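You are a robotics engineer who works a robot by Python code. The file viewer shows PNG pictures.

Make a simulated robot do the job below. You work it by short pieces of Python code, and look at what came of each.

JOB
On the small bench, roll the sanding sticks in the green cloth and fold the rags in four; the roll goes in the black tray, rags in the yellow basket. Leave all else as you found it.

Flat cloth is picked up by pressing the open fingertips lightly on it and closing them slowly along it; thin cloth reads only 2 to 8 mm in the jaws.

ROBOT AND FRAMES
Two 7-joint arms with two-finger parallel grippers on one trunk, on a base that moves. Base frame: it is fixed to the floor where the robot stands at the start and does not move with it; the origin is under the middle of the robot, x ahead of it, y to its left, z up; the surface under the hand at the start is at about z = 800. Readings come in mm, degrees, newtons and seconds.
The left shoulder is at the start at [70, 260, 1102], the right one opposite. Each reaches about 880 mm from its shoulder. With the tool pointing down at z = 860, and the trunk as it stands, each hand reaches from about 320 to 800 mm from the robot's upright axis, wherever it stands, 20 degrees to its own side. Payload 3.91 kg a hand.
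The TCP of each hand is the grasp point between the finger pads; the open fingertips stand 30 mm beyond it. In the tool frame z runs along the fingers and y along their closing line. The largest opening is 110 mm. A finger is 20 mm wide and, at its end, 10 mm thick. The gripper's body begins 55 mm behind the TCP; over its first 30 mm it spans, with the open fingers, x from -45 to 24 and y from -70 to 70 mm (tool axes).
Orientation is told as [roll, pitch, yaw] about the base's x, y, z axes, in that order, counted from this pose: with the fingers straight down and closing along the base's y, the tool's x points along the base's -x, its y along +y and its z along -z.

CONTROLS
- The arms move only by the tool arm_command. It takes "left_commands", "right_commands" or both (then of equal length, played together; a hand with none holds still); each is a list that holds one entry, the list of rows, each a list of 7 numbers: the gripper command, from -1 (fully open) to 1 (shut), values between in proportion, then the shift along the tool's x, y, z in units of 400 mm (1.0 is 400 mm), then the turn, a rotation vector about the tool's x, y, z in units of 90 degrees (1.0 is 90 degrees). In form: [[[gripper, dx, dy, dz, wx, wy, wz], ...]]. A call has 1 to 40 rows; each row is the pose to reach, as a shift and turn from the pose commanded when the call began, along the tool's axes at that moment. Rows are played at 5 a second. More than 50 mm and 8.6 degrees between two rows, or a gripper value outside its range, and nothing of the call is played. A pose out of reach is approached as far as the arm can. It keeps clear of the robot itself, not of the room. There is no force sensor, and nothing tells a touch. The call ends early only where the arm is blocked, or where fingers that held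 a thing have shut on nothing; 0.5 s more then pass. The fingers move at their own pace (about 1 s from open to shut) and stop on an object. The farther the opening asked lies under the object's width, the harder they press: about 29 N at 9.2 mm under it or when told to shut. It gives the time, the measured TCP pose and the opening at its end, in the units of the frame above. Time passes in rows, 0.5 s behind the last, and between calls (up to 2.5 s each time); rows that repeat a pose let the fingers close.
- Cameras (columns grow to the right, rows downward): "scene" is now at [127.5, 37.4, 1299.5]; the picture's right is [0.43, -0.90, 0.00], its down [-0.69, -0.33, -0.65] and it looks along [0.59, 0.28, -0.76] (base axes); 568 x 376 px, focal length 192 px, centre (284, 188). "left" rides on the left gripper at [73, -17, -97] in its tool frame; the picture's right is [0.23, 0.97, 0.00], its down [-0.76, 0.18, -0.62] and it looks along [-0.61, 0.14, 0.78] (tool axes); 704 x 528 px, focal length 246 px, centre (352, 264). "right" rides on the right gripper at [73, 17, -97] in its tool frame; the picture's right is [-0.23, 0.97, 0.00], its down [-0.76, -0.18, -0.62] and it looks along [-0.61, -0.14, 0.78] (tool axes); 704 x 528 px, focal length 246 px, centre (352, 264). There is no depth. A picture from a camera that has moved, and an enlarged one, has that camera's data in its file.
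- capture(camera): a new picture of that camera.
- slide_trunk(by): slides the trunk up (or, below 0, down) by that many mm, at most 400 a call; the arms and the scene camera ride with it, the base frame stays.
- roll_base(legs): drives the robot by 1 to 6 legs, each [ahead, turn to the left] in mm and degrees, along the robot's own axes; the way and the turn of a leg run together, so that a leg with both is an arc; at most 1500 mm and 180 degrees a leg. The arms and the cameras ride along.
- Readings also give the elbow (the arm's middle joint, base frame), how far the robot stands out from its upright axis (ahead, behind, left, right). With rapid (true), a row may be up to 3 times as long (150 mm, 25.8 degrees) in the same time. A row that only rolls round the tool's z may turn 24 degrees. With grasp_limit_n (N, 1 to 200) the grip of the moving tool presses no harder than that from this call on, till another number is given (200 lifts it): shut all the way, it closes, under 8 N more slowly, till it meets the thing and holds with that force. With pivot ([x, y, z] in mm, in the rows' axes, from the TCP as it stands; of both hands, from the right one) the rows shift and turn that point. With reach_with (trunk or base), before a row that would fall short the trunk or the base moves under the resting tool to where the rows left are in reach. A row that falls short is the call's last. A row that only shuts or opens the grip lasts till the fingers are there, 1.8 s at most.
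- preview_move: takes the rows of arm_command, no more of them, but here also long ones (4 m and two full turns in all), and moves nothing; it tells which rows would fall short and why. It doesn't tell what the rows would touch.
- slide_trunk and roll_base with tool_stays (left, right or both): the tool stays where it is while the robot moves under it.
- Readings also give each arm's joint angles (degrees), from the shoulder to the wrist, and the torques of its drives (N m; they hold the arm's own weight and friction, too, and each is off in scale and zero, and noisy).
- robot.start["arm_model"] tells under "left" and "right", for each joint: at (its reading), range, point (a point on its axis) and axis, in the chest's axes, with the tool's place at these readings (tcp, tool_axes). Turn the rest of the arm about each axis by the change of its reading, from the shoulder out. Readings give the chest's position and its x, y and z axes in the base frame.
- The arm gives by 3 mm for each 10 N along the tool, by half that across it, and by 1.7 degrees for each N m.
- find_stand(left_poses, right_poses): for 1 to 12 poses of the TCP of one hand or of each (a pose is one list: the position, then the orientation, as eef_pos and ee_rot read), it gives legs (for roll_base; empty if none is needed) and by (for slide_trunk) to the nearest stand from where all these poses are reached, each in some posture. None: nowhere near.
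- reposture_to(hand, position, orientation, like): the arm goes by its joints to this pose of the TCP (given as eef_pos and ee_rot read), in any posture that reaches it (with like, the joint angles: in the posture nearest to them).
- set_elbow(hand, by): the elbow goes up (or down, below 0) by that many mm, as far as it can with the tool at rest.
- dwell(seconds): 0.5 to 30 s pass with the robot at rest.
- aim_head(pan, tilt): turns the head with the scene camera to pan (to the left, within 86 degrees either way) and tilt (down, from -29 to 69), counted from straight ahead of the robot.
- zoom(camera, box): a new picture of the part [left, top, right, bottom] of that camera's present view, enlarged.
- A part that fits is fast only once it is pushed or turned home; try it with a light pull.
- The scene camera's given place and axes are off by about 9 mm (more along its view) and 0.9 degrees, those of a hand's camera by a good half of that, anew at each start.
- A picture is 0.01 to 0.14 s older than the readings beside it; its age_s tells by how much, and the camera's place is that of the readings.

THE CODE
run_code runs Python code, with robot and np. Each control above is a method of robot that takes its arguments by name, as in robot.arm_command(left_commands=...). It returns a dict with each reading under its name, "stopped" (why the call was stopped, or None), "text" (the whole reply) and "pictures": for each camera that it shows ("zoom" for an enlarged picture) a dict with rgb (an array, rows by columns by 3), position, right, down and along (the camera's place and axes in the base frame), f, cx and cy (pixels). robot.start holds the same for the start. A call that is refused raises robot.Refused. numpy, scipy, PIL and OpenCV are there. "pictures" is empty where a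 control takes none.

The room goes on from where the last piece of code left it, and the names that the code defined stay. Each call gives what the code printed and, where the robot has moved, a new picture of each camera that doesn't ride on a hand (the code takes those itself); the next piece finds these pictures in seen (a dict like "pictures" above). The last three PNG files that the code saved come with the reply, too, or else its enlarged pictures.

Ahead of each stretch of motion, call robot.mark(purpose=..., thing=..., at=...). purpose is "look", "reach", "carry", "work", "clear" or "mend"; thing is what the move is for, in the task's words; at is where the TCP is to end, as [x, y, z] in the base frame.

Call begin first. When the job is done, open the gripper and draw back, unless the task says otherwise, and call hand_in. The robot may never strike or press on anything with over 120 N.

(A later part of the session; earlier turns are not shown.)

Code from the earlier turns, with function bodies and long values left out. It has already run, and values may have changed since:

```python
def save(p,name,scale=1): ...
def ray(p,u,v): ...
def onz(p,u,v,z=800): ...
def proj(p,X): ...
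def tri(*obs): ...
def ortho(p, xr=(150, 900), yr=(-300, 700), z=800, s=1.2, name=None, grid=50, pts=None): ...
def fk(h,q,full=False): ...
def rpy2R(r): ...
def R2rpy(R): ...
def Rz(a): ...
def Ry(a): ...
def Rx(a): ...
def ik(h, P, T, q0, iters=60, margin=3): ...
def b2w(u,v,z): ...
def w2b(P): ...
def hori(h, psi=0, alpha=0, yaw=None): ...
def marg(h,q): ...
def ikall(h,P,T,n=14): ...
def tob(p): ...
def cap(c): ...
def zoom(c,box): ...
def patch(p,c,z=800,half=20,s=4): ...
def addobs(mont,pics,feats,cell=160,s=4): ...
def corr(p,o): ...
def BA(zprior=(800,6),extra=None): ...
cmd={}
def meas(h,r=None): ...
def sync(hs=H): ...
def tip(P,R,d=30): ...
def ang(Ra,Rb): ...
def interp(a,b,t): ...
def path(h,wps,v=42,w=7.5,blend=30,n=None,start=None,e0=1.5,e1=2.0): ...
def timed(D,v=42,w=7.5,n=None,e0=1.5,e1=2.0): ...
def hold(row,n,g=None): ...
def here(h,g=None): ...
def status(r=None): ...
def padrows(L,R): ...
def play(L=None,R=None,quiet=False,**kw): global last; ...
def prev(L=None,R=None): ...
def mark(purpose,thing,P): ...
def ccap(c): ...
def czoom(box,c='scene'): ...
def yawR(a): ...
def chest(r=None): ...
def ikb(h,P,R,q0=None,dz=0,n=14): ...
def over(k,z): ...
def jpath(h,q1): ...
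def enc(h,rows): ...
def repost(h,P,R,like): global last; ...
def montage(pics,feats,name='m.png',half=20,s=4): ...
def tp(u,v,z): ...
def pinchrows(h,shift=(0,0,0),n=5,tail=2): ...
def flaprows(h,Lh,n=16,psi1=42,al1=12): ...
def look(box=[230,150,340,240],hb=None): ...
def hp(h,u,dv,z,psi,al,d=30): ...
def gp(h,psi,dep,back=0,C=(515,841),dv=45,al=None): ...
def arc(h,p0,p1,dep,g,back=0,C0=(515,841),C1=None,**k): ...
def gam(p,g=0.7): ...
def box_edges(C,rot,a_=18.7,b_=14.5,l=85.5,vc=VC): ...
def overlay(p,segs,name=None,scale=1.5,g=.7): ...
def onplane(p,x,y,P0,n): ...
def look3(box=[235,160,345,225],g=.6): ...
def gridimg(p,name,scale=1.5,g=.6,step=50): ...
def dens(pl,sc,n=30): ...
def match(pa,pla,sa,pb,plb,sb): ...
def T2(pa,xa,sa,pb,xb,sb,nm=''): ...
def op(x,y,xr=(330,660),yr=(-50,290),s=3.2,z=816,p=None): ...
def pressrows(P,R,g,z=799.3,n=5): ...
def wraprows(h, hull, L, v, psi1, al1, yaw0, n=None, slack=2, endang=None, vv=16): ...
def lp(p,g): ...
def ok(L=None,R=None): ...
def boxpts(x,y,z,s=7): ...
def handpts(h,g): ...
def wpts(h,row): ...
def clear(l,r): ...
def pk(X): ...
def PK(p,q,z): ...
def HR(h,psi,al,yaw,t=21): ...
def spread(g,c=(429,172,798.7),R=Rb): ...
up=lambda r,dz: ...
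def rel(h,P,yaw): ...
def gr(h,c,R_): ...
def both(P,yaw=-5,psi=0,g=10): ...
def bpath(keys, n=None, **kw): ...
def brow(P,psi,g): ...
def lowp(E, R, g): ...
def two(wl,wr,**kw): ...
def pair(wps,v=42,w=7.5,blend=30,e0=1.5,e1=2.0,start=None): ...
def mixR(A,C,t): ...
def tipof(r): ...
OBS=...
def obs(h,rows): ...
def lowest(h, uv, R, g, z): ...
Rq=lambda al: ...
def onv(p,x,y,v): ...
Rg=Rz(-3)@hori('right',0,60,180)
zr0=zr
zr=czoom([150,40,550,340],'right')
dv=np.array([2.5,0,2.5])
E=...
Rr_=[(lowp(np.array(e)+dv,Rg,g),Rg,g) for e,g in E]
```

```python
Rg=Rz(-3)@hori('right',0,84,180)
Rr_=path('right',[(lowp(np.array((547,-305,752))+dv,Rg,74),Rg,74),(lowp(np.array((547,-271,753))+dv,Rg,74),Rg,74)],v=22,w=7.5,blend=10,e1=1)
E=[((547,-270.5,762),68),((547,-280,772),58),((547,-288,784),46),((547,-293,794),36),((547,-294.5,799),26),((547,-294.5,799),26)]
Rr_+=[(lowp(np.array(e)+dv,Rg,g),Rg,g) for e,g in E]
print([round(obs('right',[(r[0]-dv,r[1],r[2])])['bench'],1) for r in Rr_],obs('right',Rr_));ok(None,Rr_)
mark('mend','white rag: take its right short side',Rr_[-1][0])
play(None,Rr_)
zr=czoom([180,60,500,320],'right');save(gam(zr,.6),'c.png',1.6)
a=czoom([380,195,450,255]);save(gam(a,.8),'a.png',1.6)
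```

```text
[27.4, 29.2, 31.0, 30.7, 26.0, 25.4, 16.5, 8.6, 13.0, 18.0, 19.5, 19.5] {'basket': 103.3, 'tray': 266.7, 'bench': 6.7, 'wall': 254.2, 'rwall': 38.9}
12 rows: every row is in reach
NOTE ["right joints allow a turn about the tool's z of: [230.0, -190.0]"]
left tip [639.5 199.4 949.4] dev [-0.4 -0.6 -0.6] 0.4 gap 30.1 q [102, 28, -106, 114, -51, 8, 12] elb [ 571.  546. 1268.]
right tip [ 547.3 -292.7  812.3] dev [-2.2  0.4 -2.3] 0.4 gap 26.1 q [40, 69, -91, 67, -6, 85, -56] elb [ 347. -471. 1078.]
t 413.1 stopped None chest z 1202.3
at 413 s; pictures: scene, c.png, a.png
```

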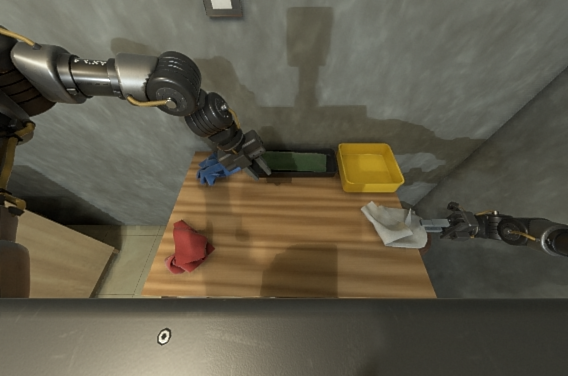

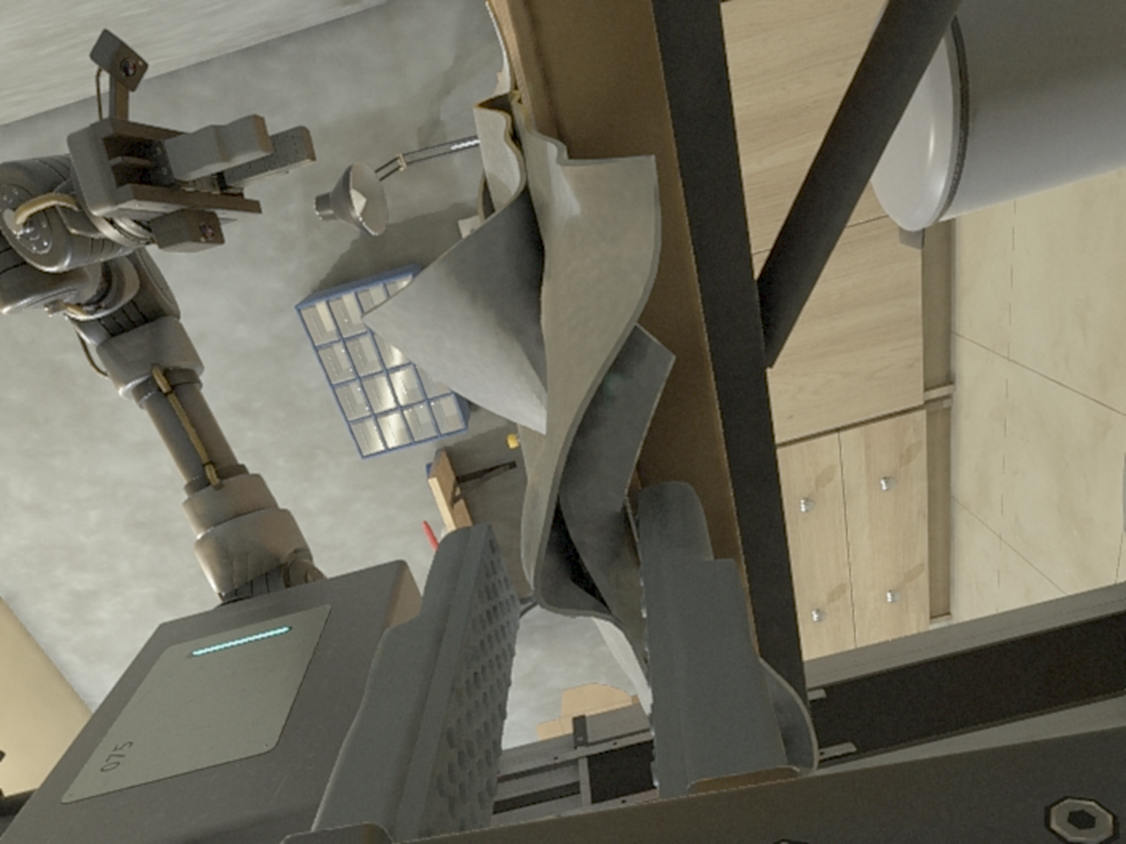

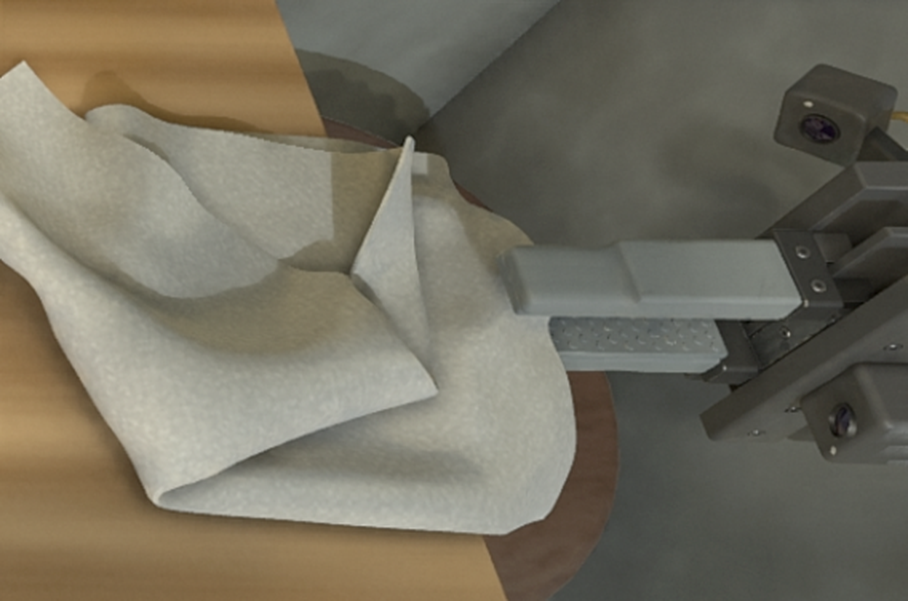

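```python
z2=czoom([300,150,420,270],'right');save(gam(z2,.45),'c.png',1.7)
P,R=meas('right');n=R[:,1]*np.sign(R[2,1]);E0=P+30*R[:,2]-n*13
print(E0,z2['position'])
for d in (0,10,20,30):
    print(d,[ (proj(z2,E0-R[:,2]*d+R[:,0]*s)*1.7).round() for s in (10,-10)])
```

```text
[ 547.21432847 -293.99658753  799.38478206] [ 614.57310917 -429.72221744  803.55853456]
0 [array([620., 452.]), array([669., 664.])]
10 [array([625., 513.]), array([676., 731.])]
20 [array([631., 582.]), array([684., 807.])]
30 [array([637., 660.]), array([692., 890.])]
at 413 s; pictures: c.png
```

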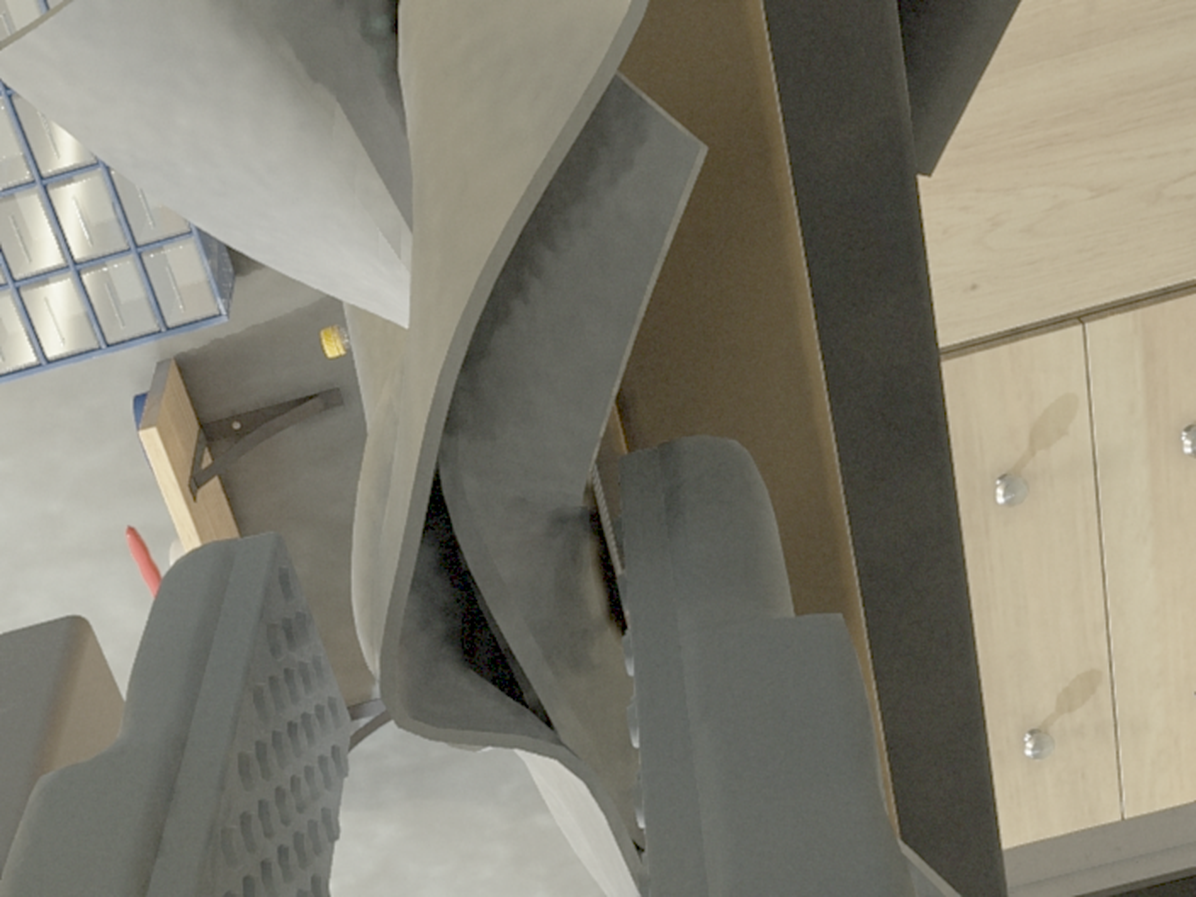

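```python
E=[((547,-290,795),28),((547,-283,796),26),((547,-282.5,799),20),((547,-283,801.5),12),((547,-283,804),5),((547,-283,805),0),((547,-283,805),0)]
Rr_=[(lowp(np.array(e)+dv,Rg,g),Rg,g) for e,g in E]
print([round(obs('right',[(r[0]-dv,r[1],r[2])])['bench'],1) for r in Rr_])
try: play(None,Rr_)
except RuntimeError as e: print(e)
zr=czoom([220,90,460,290],'right');save(gam(zr,.5),'c.png',1.6)
a=czoom([380,195,450,255]);save(gam(a,.8),'a.png',1.6)
```

```text
[15.0, 8.0, 7.5, 8.1, 8.8, 9.0, 9.0]
NOTE ["right joints allow a turn about the tool's z of: [230.0, -190.0]"]
left tip [639.6 199.3 949.4] dev [-0.3 -0.6 -0.6] 0.4 gap 30.1 q [102, 28, -106, 114, -51, 8, 12] elb [ 571.  546. 1268.]
right tip [ 547.9 -282.1  805.3] dev [-1.6  0.9 -2.3] 0.4 gap 3.4 q [39, 69, -90, 68, -6, 84, -56] elb [ 348. -469. 1073.]
t 415.2 stopped None chest z 1202.3
at 415 s; pictures: scene, c.png, a.png
```

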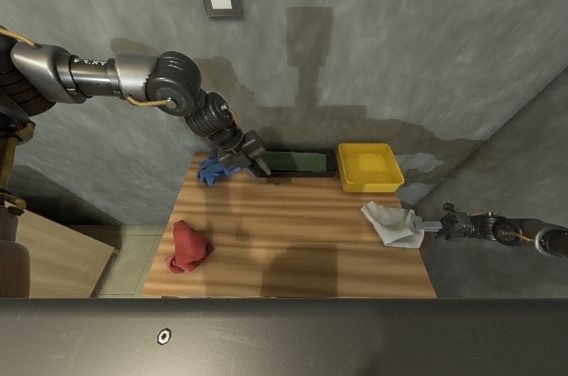

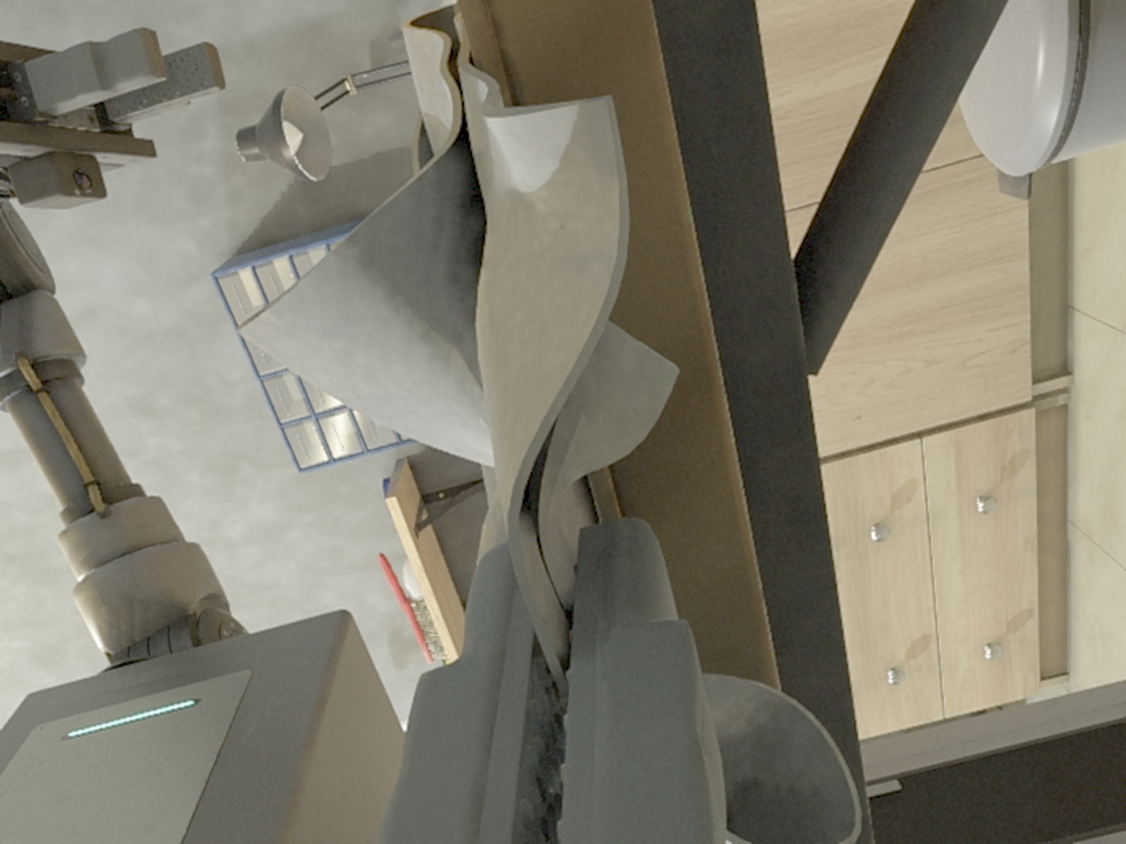

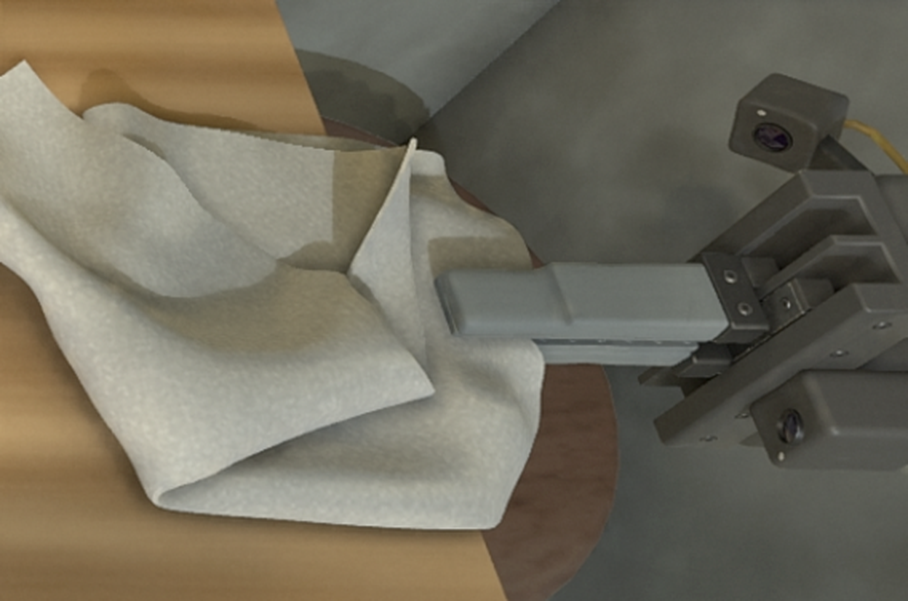

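```python
Rq=lambda al,yz=-3:Rz(yz)@hori('right',0,al,180)
Rr_=path('right',[(tip((550,-262,865),Rq(72)),Rq(72),0),(tip((556,-205,965),Rq(48)),Rq(48),0),(tip((570,-175,1070),Rq(22)),Rq(22),0)],v=36,w=7.5,blend=40)
print(obs('right',Rr_));ok(None,Rr_)
mark('mend','white rag: lift so the layers hang straight',Rr_[-1][0])
try: play(None,Rr_)
except RuntimeError as e: print(e)
a=czoom([345,140,470,250]);save(gam(a,.8),'a.png',2)
r_=ccap('right');save(gam(r_,.6),'c.png',1.4)
l_=ccap('left');save(gam(l_,.7),'b.png',1.4)
```

```text
{'basket': 99.0, 'tray': 256.4, 'bench': 9.1, 'wall': 230.0, 'rwall': 61.6}
11 rows: every row is in reach
NOTE ["right joints allow a turn about the tool's z of: [180.0, -150.0]"]
left tip [639.5 199.3 949.4] dev [-0.5 -0.7 -0.6] 0.4 gap 30.1 q [102, 28, -106, 114, -51, 8, 12] elb [ 571.  546. 1268.]
right tip [ 569.1 -175.2 1069.1] dev [-0.9 -0.4 -1. ] 0.5 gap 3.4 q [114, 67, -88, 128, -80, 31, -16] elb [ 405. -463. 1277.]
t 418.5 stopped None chest z 1202.7
at 419 s; pictures: scene, a.png, c.png, b.png
```

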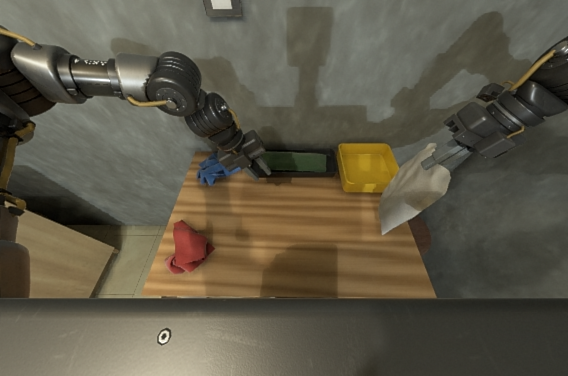

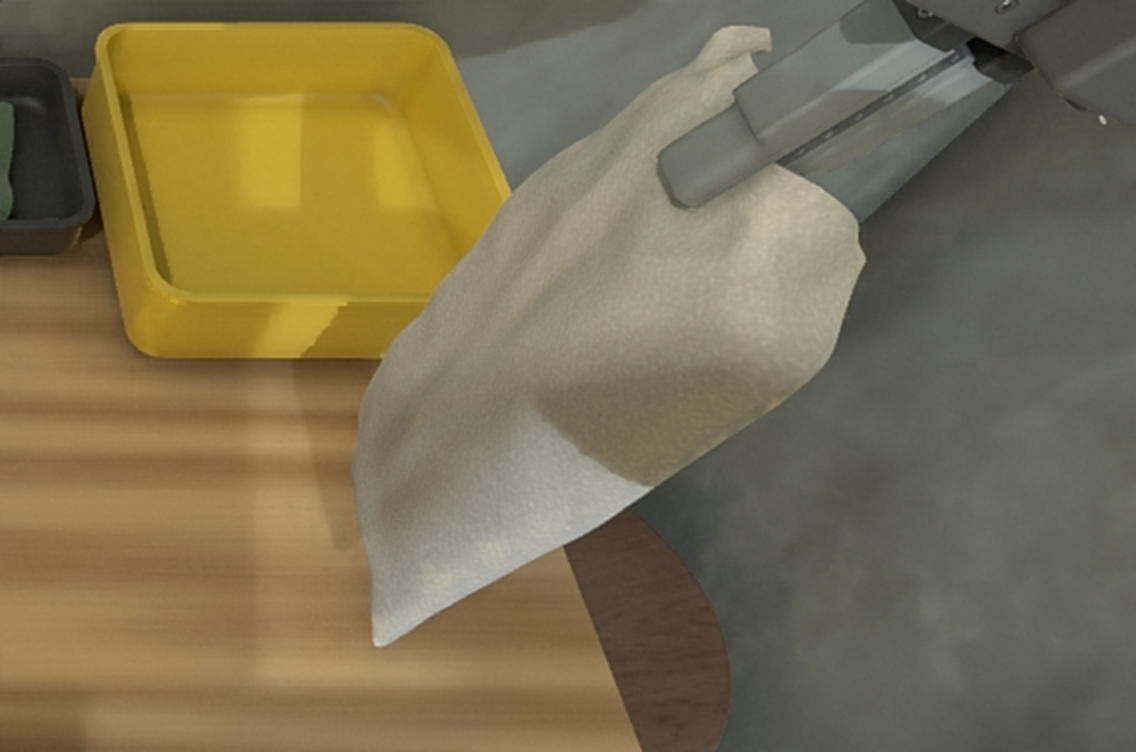

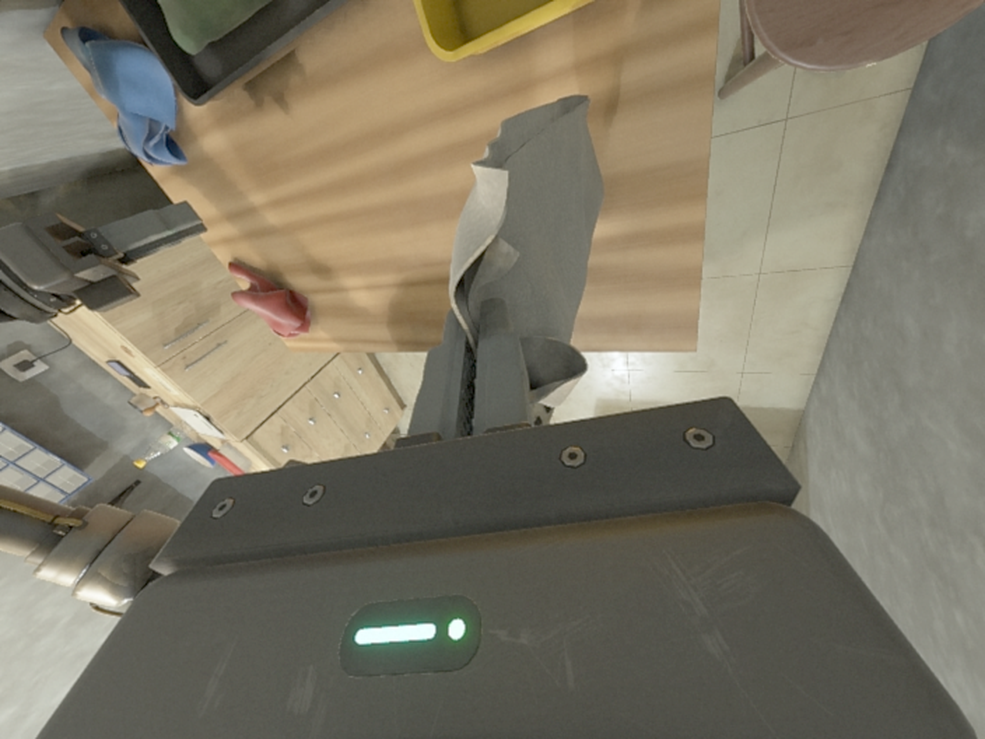

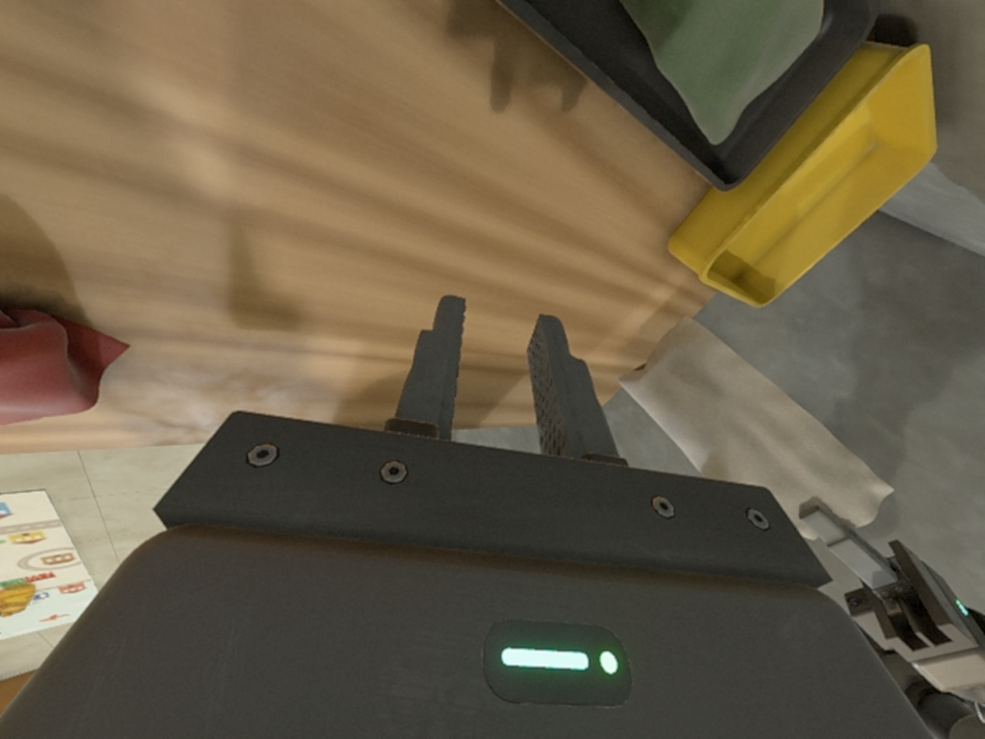

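```python
a=czoom([345,140,470,250]);r_=ccap('right');l_=ccap('left')
zr=czoom([290,50,450,320],'right');save(gam(zr,.55),'c.png',1.7)
zl=czoom([430,210,660,390],'left');save(gam(zl,.6),'b.png',1.5)
zb_=czoom([330,135,412,200]);save(gam(zb_,.8),'a.png',2)
T2(a,(378,645),2,l_,(620,383),1.4,'fold bottom');T2(l_,(685,318),1.4,r_,(500,123),1.4,'top layer bottom corner');T2(a,(770,30),2,l_,(893,492),1.4,'top corner')
```

```text
fold bottom [ 505.7 -148.2  846.3] 3.1
top layer bottom corner [ 630.7 -119.   862.1] 2.3
top corner [ 624.8 -211.6 1087.7] 0.3
at 419 s; pictures: c.png, b.png, a.png
```

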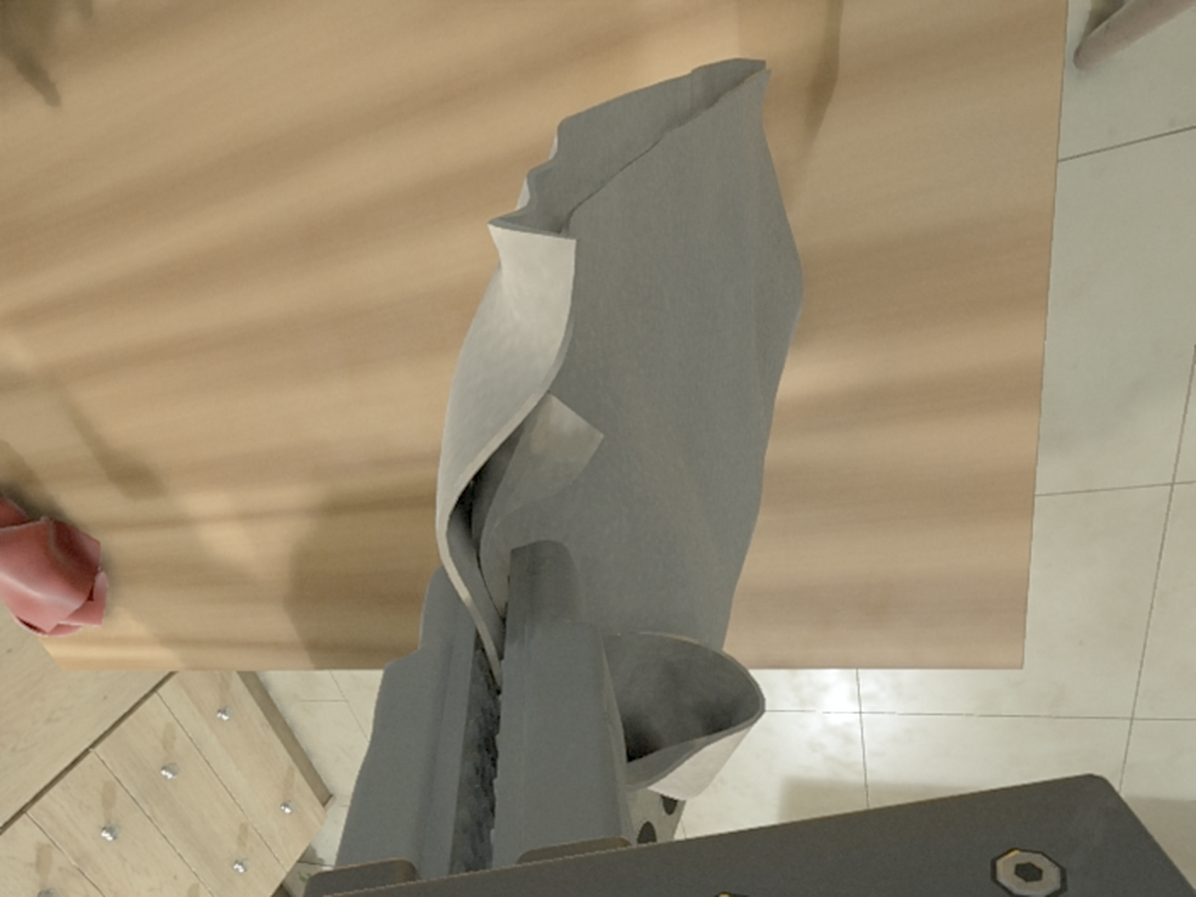

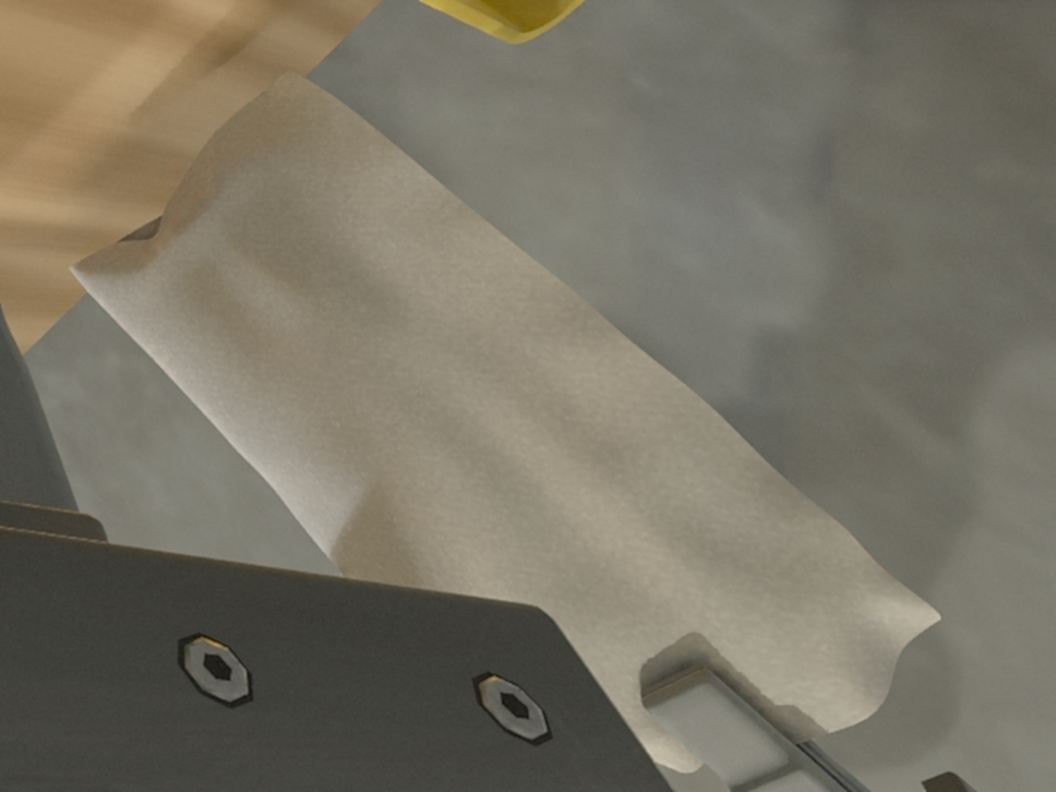

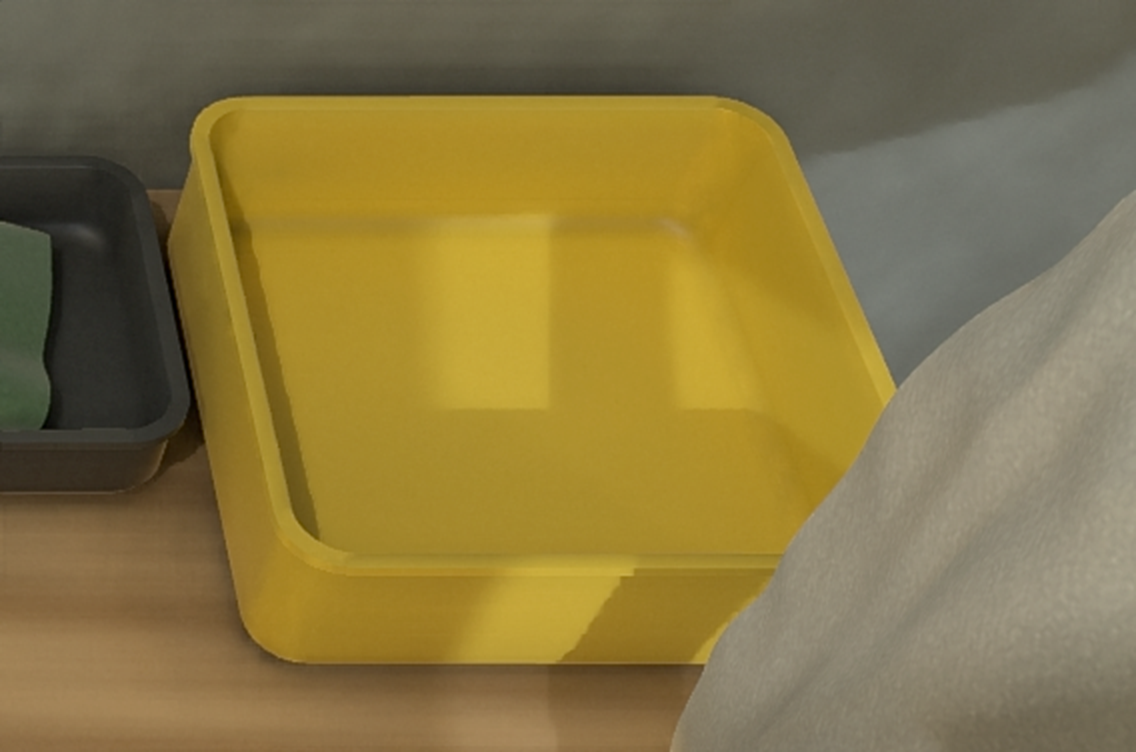

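```python
T2(zl,(290,73),1.5,zr,(766,62),1.7,'far bottom');T2(zl,(70,267),1.5,a,(378,645),2,'fold bottom')
match(zr,[(785,200),(802,280),(775,400),(760,500)],1.7,zl,[(290,73),(215,130),(165,205),(155,238),(120,243),(70,267)],1.5)
T2(zr,(576,238),1.7,zl,(941,618),1.5,'top far corner');T2(zr,(764,705),1.7,a,(864,260),2,'loop top')
for z in (855,860,865):
    print(z,[onz(zb_,x/2,y/2,z)[:2].round() for x,y in [(450,110),(450,553),(250,330),(850,330),(450,97),(450,570),(237,330),(866,330)]])
print('floor',[onz(zb_,x/2,y/2,803)[:2].round() for x,y in [(450,226),(735,350),(770,440),(680,232)]],'foot',[onz(zb_,x/2,y/2,801)[:2].round() for x,y in [(450,662),(215,480)]])
T2(zb_,(205,112),2,l_,(927,46),1.4,'far-left rim');T2(zb_,(290,552),2,l_,(762,304),1.4,'?')
```

```text
far bottom [ 624.5 -184.4  833.2] 0.8
fold bottom [ 506.9 -150.3  839.4] 1.4
(np.float64(785.0), np.float64(200.0)) [ 583.3 -185.3  827.5] 0.4 (212, 135)
(np.float64(802.0), np.float64(280.0)) [ 555.6 -189.3  831.5] 0.5 (177, 188)
(np.float64(775.0), np.float64(400.0)) [ 512.5 -174.8  834. ] 0.2 (98, 253)
(np.float64(760.0), np.float64(500.0)) [ 486.1 -168.2  837.6] 29.6 (70, 267)
top far corner [ 626.3 -210.4 1087.5] 0.5
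loop top [ 542.8 -217.2 1068.3] 0.0
855 [array([ 877., -166.]), array([ 685., -126.]), array([774., -80.]), array([ 775., -272.]), array([ 883., -167.]), array([ 679., -124.]), array([774., -76.]), array([ 776., -277.])]
860 [array([ 871., -163.]), array([ 682., -123.]), array([769., -78.]), array([ 771., -269.]), array([ 878., -165.]), array([ 675., -122.]), array([769., -74.]), array([ 771., -274.])]
865 [array([ 866., -160.]), array([ 678., -121.]), array([765., -76.]), array([ 766., -265.]), array([ 872., -162.]), array([ 672., -120.]), array([765., -72.]), array([ 766., -270.])]
floor [array([ 872., -182.]), array([ 813., -268.]), array([ 772., -269.]), array([ 870., -264.])] foot [array([ 682., -142.]), array([755., -79.])]
far-left rim [869.4 -78.5 863.1] 2.2
? [673.6 -69.  908.8] 23.3
at 419 s; pictures: none, as the robot has not moved
```

```python
OBS.pop('basket',None)
OBS.update({'bk_front':((673,-278,800),(686,-72,860)),'bk_back':((871,-278,800),(884,-72,860)),'bk_left':((673,-82,800),(884,-72,860)),'bk_right':((673,-278,800),(884,-268,860))})
Rr_=path('right',[(tip((640,-200,1118),Rq(16,0)),Rq(16,0),0),(tip((778,-240,1122),Rq(8,8)),Rq(8,8),0),(tip((779,-243,1046),Rq(4,9)),Rq(4,9),0)],v=26,w=6,blend=[40,26,0],e0=2,e1=2)
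Rr_+=path('right',[(tip((779,-212,1014),Rq(-4,7)),Rq(-4,7),0),(tip((779,-108,940),Rq(-12,0)),Rq(-12,0),0)],start=Rr_[-1],v=22,w=6,blend=20,e0=1)
print(obs('right',Rr_),min(clear(here('left'),r) for r in Rr_));ok(None,Rr_)
mark('carry','white rag: into the yellow basket',Rr_[-1][0])
try: play(None,Rr_)
except RuntimeError as e: print(e)
a=czoom([325,105,430,205]);save(gam(a,.8),'a.png',2)
r_=ccap('right');save(gam(r_,.6),'c.png',1.6)
l_=czoom([480,0,704,260],'left');save(gam(l_,.7),'b.png',1.4)
```

```text
{'tray': 110.4, 'bench': 137.6, 'wall': 12.0, 'rwall': 328.8, 'bk_front': 113.8, 'bk_back': 113.1, 'bk_left': 79.6, 'bk_right': 152.9} 203.0402402297742
24 rows: every row is in reach
NOTE ["right joints allow a turn about the tool's z of: [200.0, -150.0]"]
left tip [639.6 199.5 949.4] dev [-0.3 -0.4 -0.6] 0.4 gap 30.1 q [102, 28, -106, 114, -51, 8, 12] elb [ 571.  546. 1268.]
right tip [ 778.7 -108.3  938.5] dev [-0.3 -0.4 -1.4] 0.3 gap 3.4 q [110, 13, -129, 77, -71, 21, -30] elb [ 597. -185. 1312.]
t 424.8 stopped None chest z 1202.9
at 425 s; pictures: scene, a.png, c.png, b.png
```

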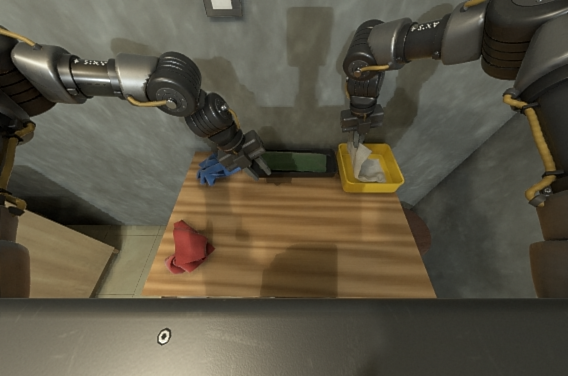

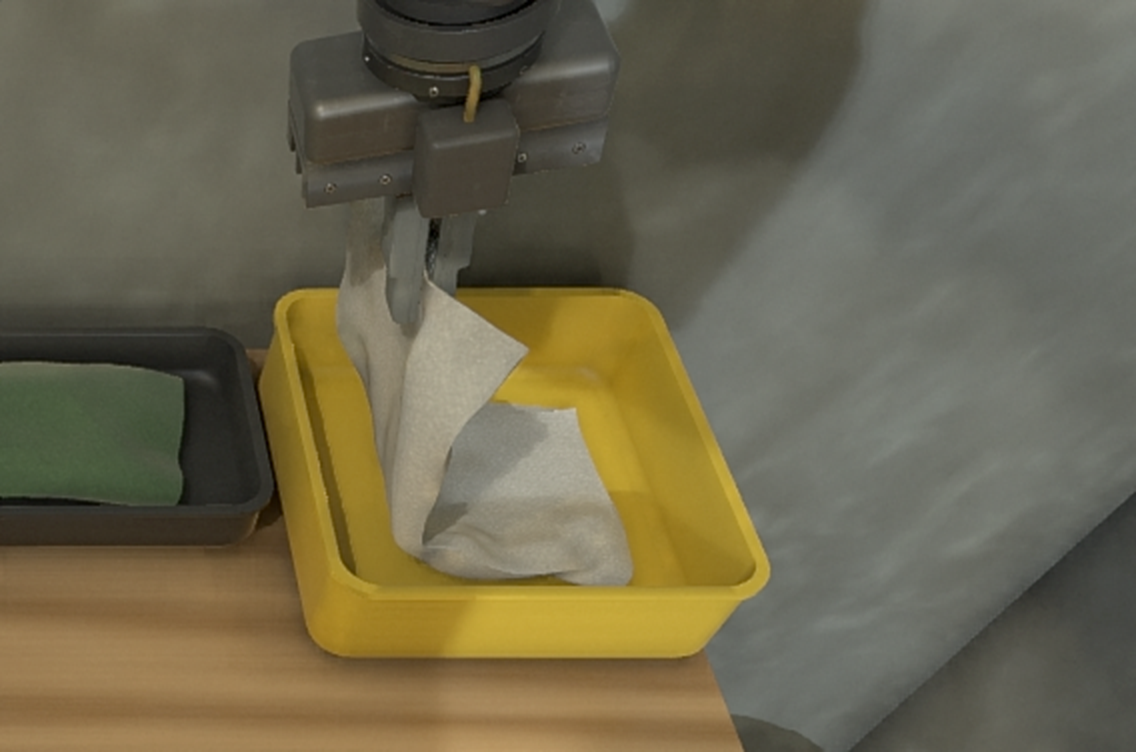

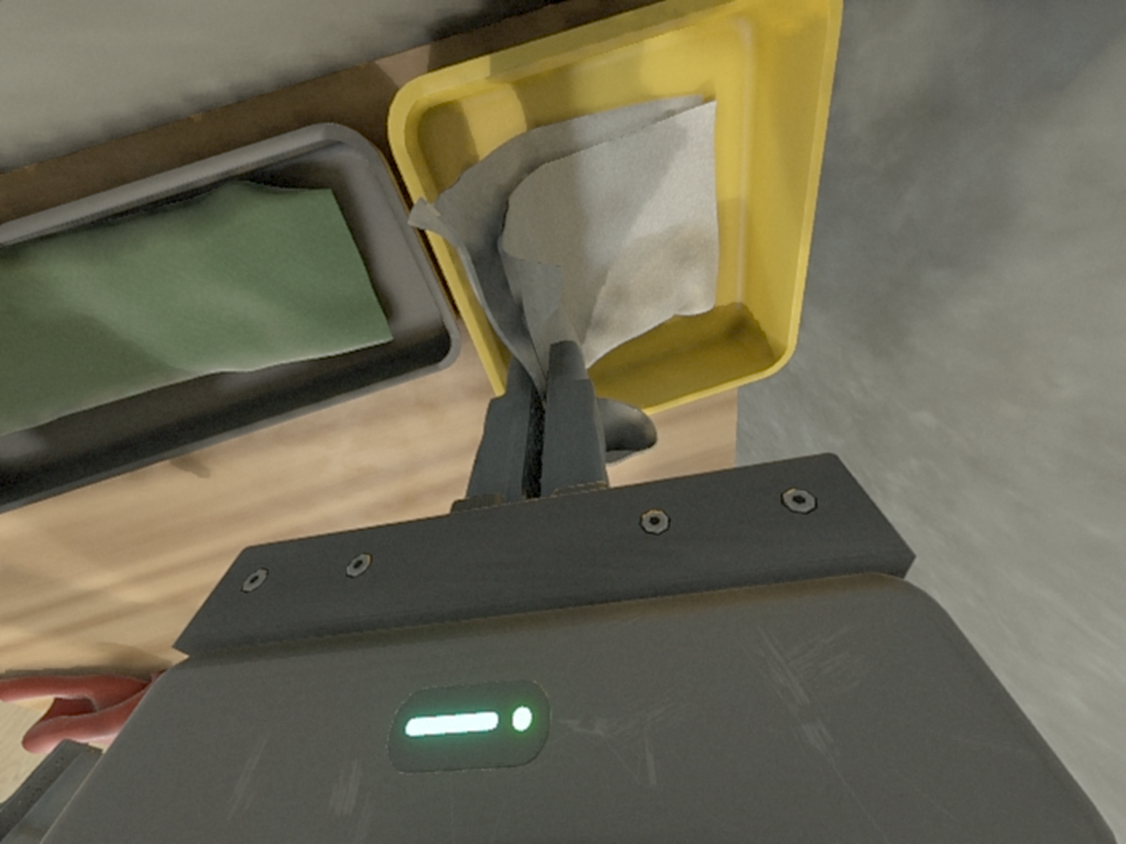

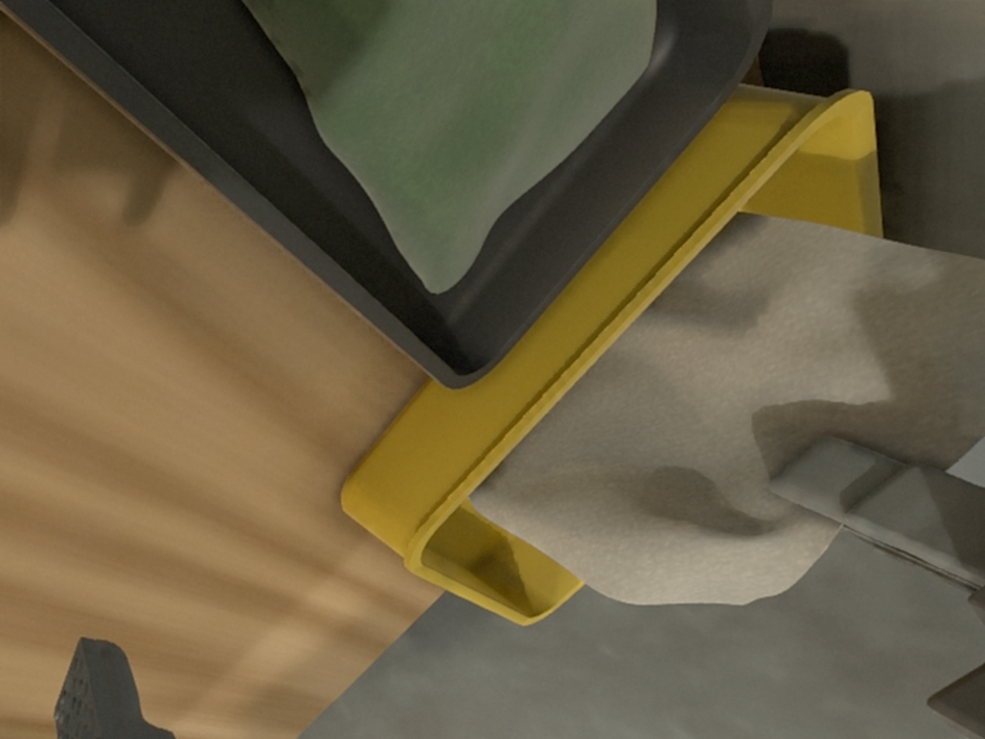

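```python
print([onz(r_,x/1.6,y/1.6,806).round(1) for x,y in [(716,100),(705,96),(717,200),(714,305),(600,145),(600,112)]],onz(a,577/2,408/2,806),onz(a,632/2,580/2,808))
T2(a,(528,349),2,r_,(656,435),1.6,'loop top')
```

```text
[array([ 837.2, -246.4,  806. ]), array([ 840.5, -239.8,  806. ]), array([ 785.2, -247.4,  806. ]), array([ 713.3, -245.4,  806. ]), array([ 832.7, -176. ,  806. ]), array([ 847.4, -178.6,  806. ])] [ 842.81788355 -247.88700446  806.        ] [ 724.01286703 -243.27670634  808.        ]
loop top [ 739.5 -142.4  951.8] 0.1
at 425 s; pictures: none, as the robot has not moved
```

```python
Rr_=path('right',[(tip((778,-150,912),Rq(-5,0)),Rq(-5,0),0),(tip((774,-196,885),Rq(5,-3)),Rq(5,-3),0),(tip((773,-221,852),Rq(12,-5)),Rq(12,-5),0)],v=20,w=6,blend=20)
print(obs('right',Rr_));ok(None,Rr_)
mark('work','white rag: second fold in the basket',Rr_[-1][0])
try: play(None,Rr_)
except RuntimeError as e: print(e)
a=czoom([330,120,420,200]);save(gam(a,.8),'a.png',2)
r_=czoom([100,0,560,345],'right');save(gam(r_,.6),'c.png',1.6)
```

```text
{'tray': 106.4, 'bench': 49.6, 'wall': 19.1, 'rwall': 334.8, 'bk_front': 73.8, 'bk_back': 86.6, 'bk_left': 74.6, 'bk_right': 25.8}
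10 rows: every row is in reach
NOTE ["right joints allow a turn about the tool's z of: [230.0, -140.0]"]
left tip [639.7 199.4 949.4] dev [-0.2 -0.5 -0.6] 0.4 gap 30.1 q [102, 28, -106, 114, -51, 8, 12] elb [ 571.  546. 1268.]
right tip [ 771.7 -221.6  848.9] dev [-1.2 -0.7 -3.1] 0.5 gap 3.4 q [98, 39, -124, 75, -55, 22, -44] elb [ 550. -345. 1231.]
t 427.3 stopped None chest z 1202.9
at 428 s; pictures: scene, a.png, c.png
```

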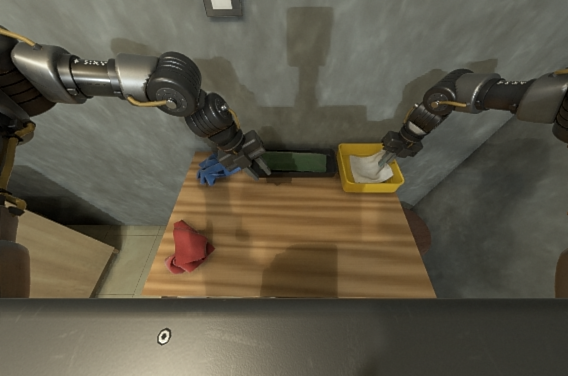

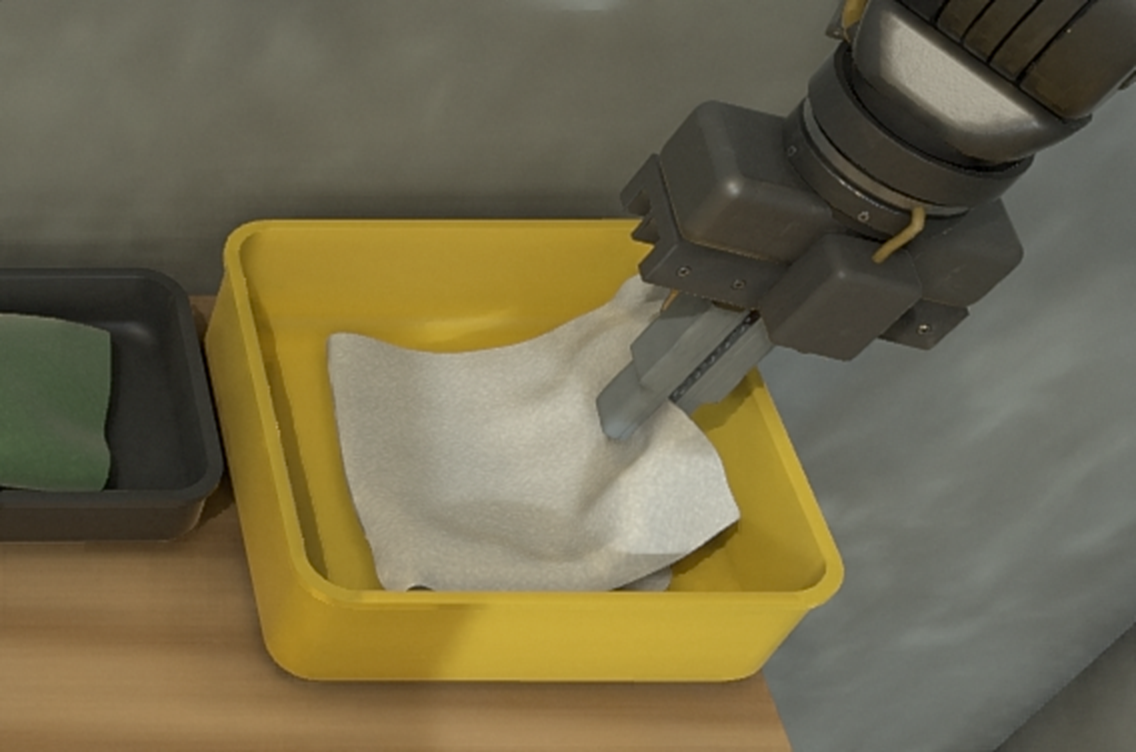

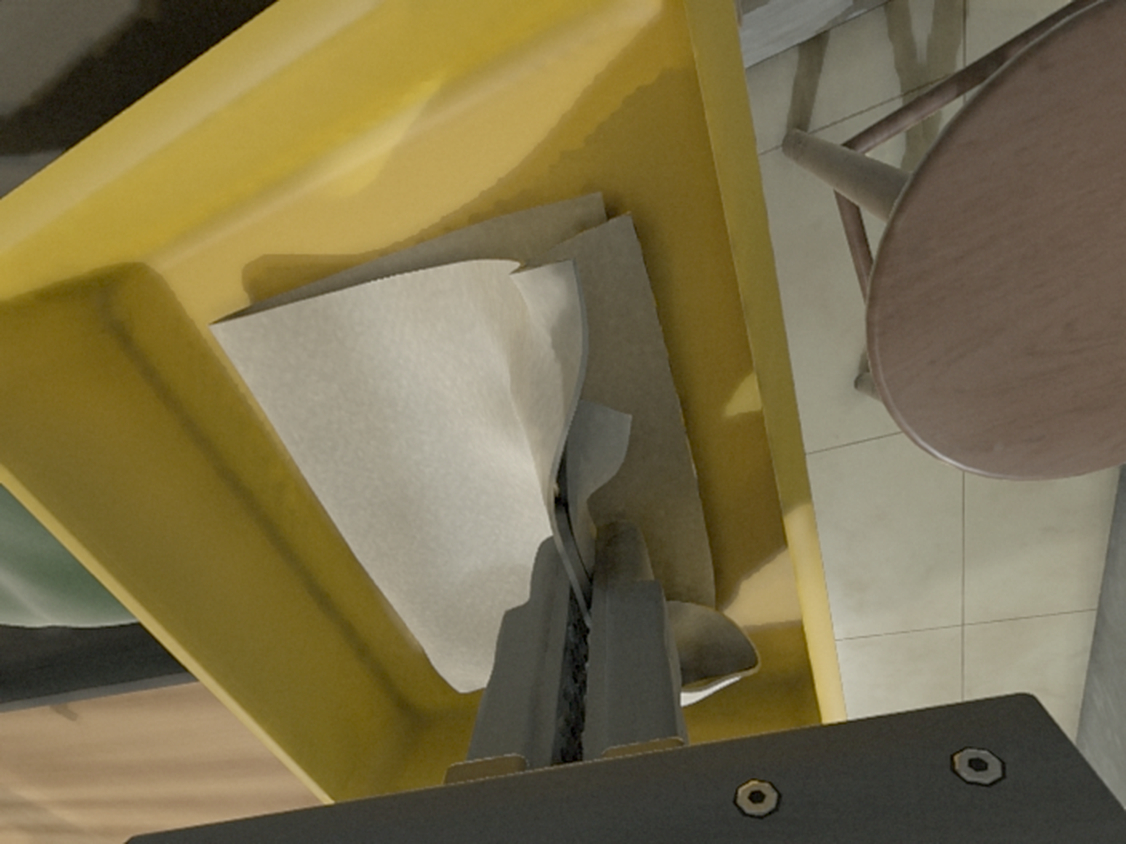

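```python
Rz_=Rq(17,-1)
Rr_=path('right',[(tip((777,-226,824),Rz_),Rz_,0)],v=14,w=4,e0=1,e1=1.5)
Rr_+=[(tip((777,-226,824),Rz_),Rz_,12),(tip((777,-227,828),Rz_),Rz_,18)]
n0=len(Rr_)
Rr_+=path('right',[(tip((777,-236,862),Rz_),Rz_,18),(tip((745,-205,935),Rq(8,0)),Rq(8,0),30)],start=Rr_[-1],v=26,blend=20,e0=.5)
print(obs('right',Rr_));ok(None,Rr_)
mark('clear','white rag: let go in the basket',Rr_[-1][0])
try: play(None,Rr_)
except RuntimeError as e: print(e)
a=czoom([330,125,420,200]);save(gam(a,.8),'a.png',2)
r_=czoom([100,0,560,345],'right');save(gam(r_,.6),'c.png',1.6)
```

```text
{'tray': 141.7, 'bench': 19.0, 'wall': 21.5, 'rwall': 297.1, 'bk_front': 58.5, 'bk_back': 62.9, 'bk_left': 120.9, 'bk_right': 2.7}
12 rows: every row is in reach
NOTE ["right joints allow a turn about the tool's z of: [220.0, -140.0]"]
left tip [639.8 199.2 949.3] dev [-0.2 -0.7 -0.7] 0.4 gap 30.1 q [102, 28, -106, 114, -51, 8, 12] elb [ 571.  546. 1268.]
right tip [ 743.9 -206.1  932.4] dev [-1.  -1.2 -2.6] 0.3 gap 30.2 q [110, 40, -124, 87, -64, 22, -42] elb [ 535. -349. 1293.]
t 430.8 stopped None chest z 1202.7
at 431 s; pictures: scene, a.png, c.png
```

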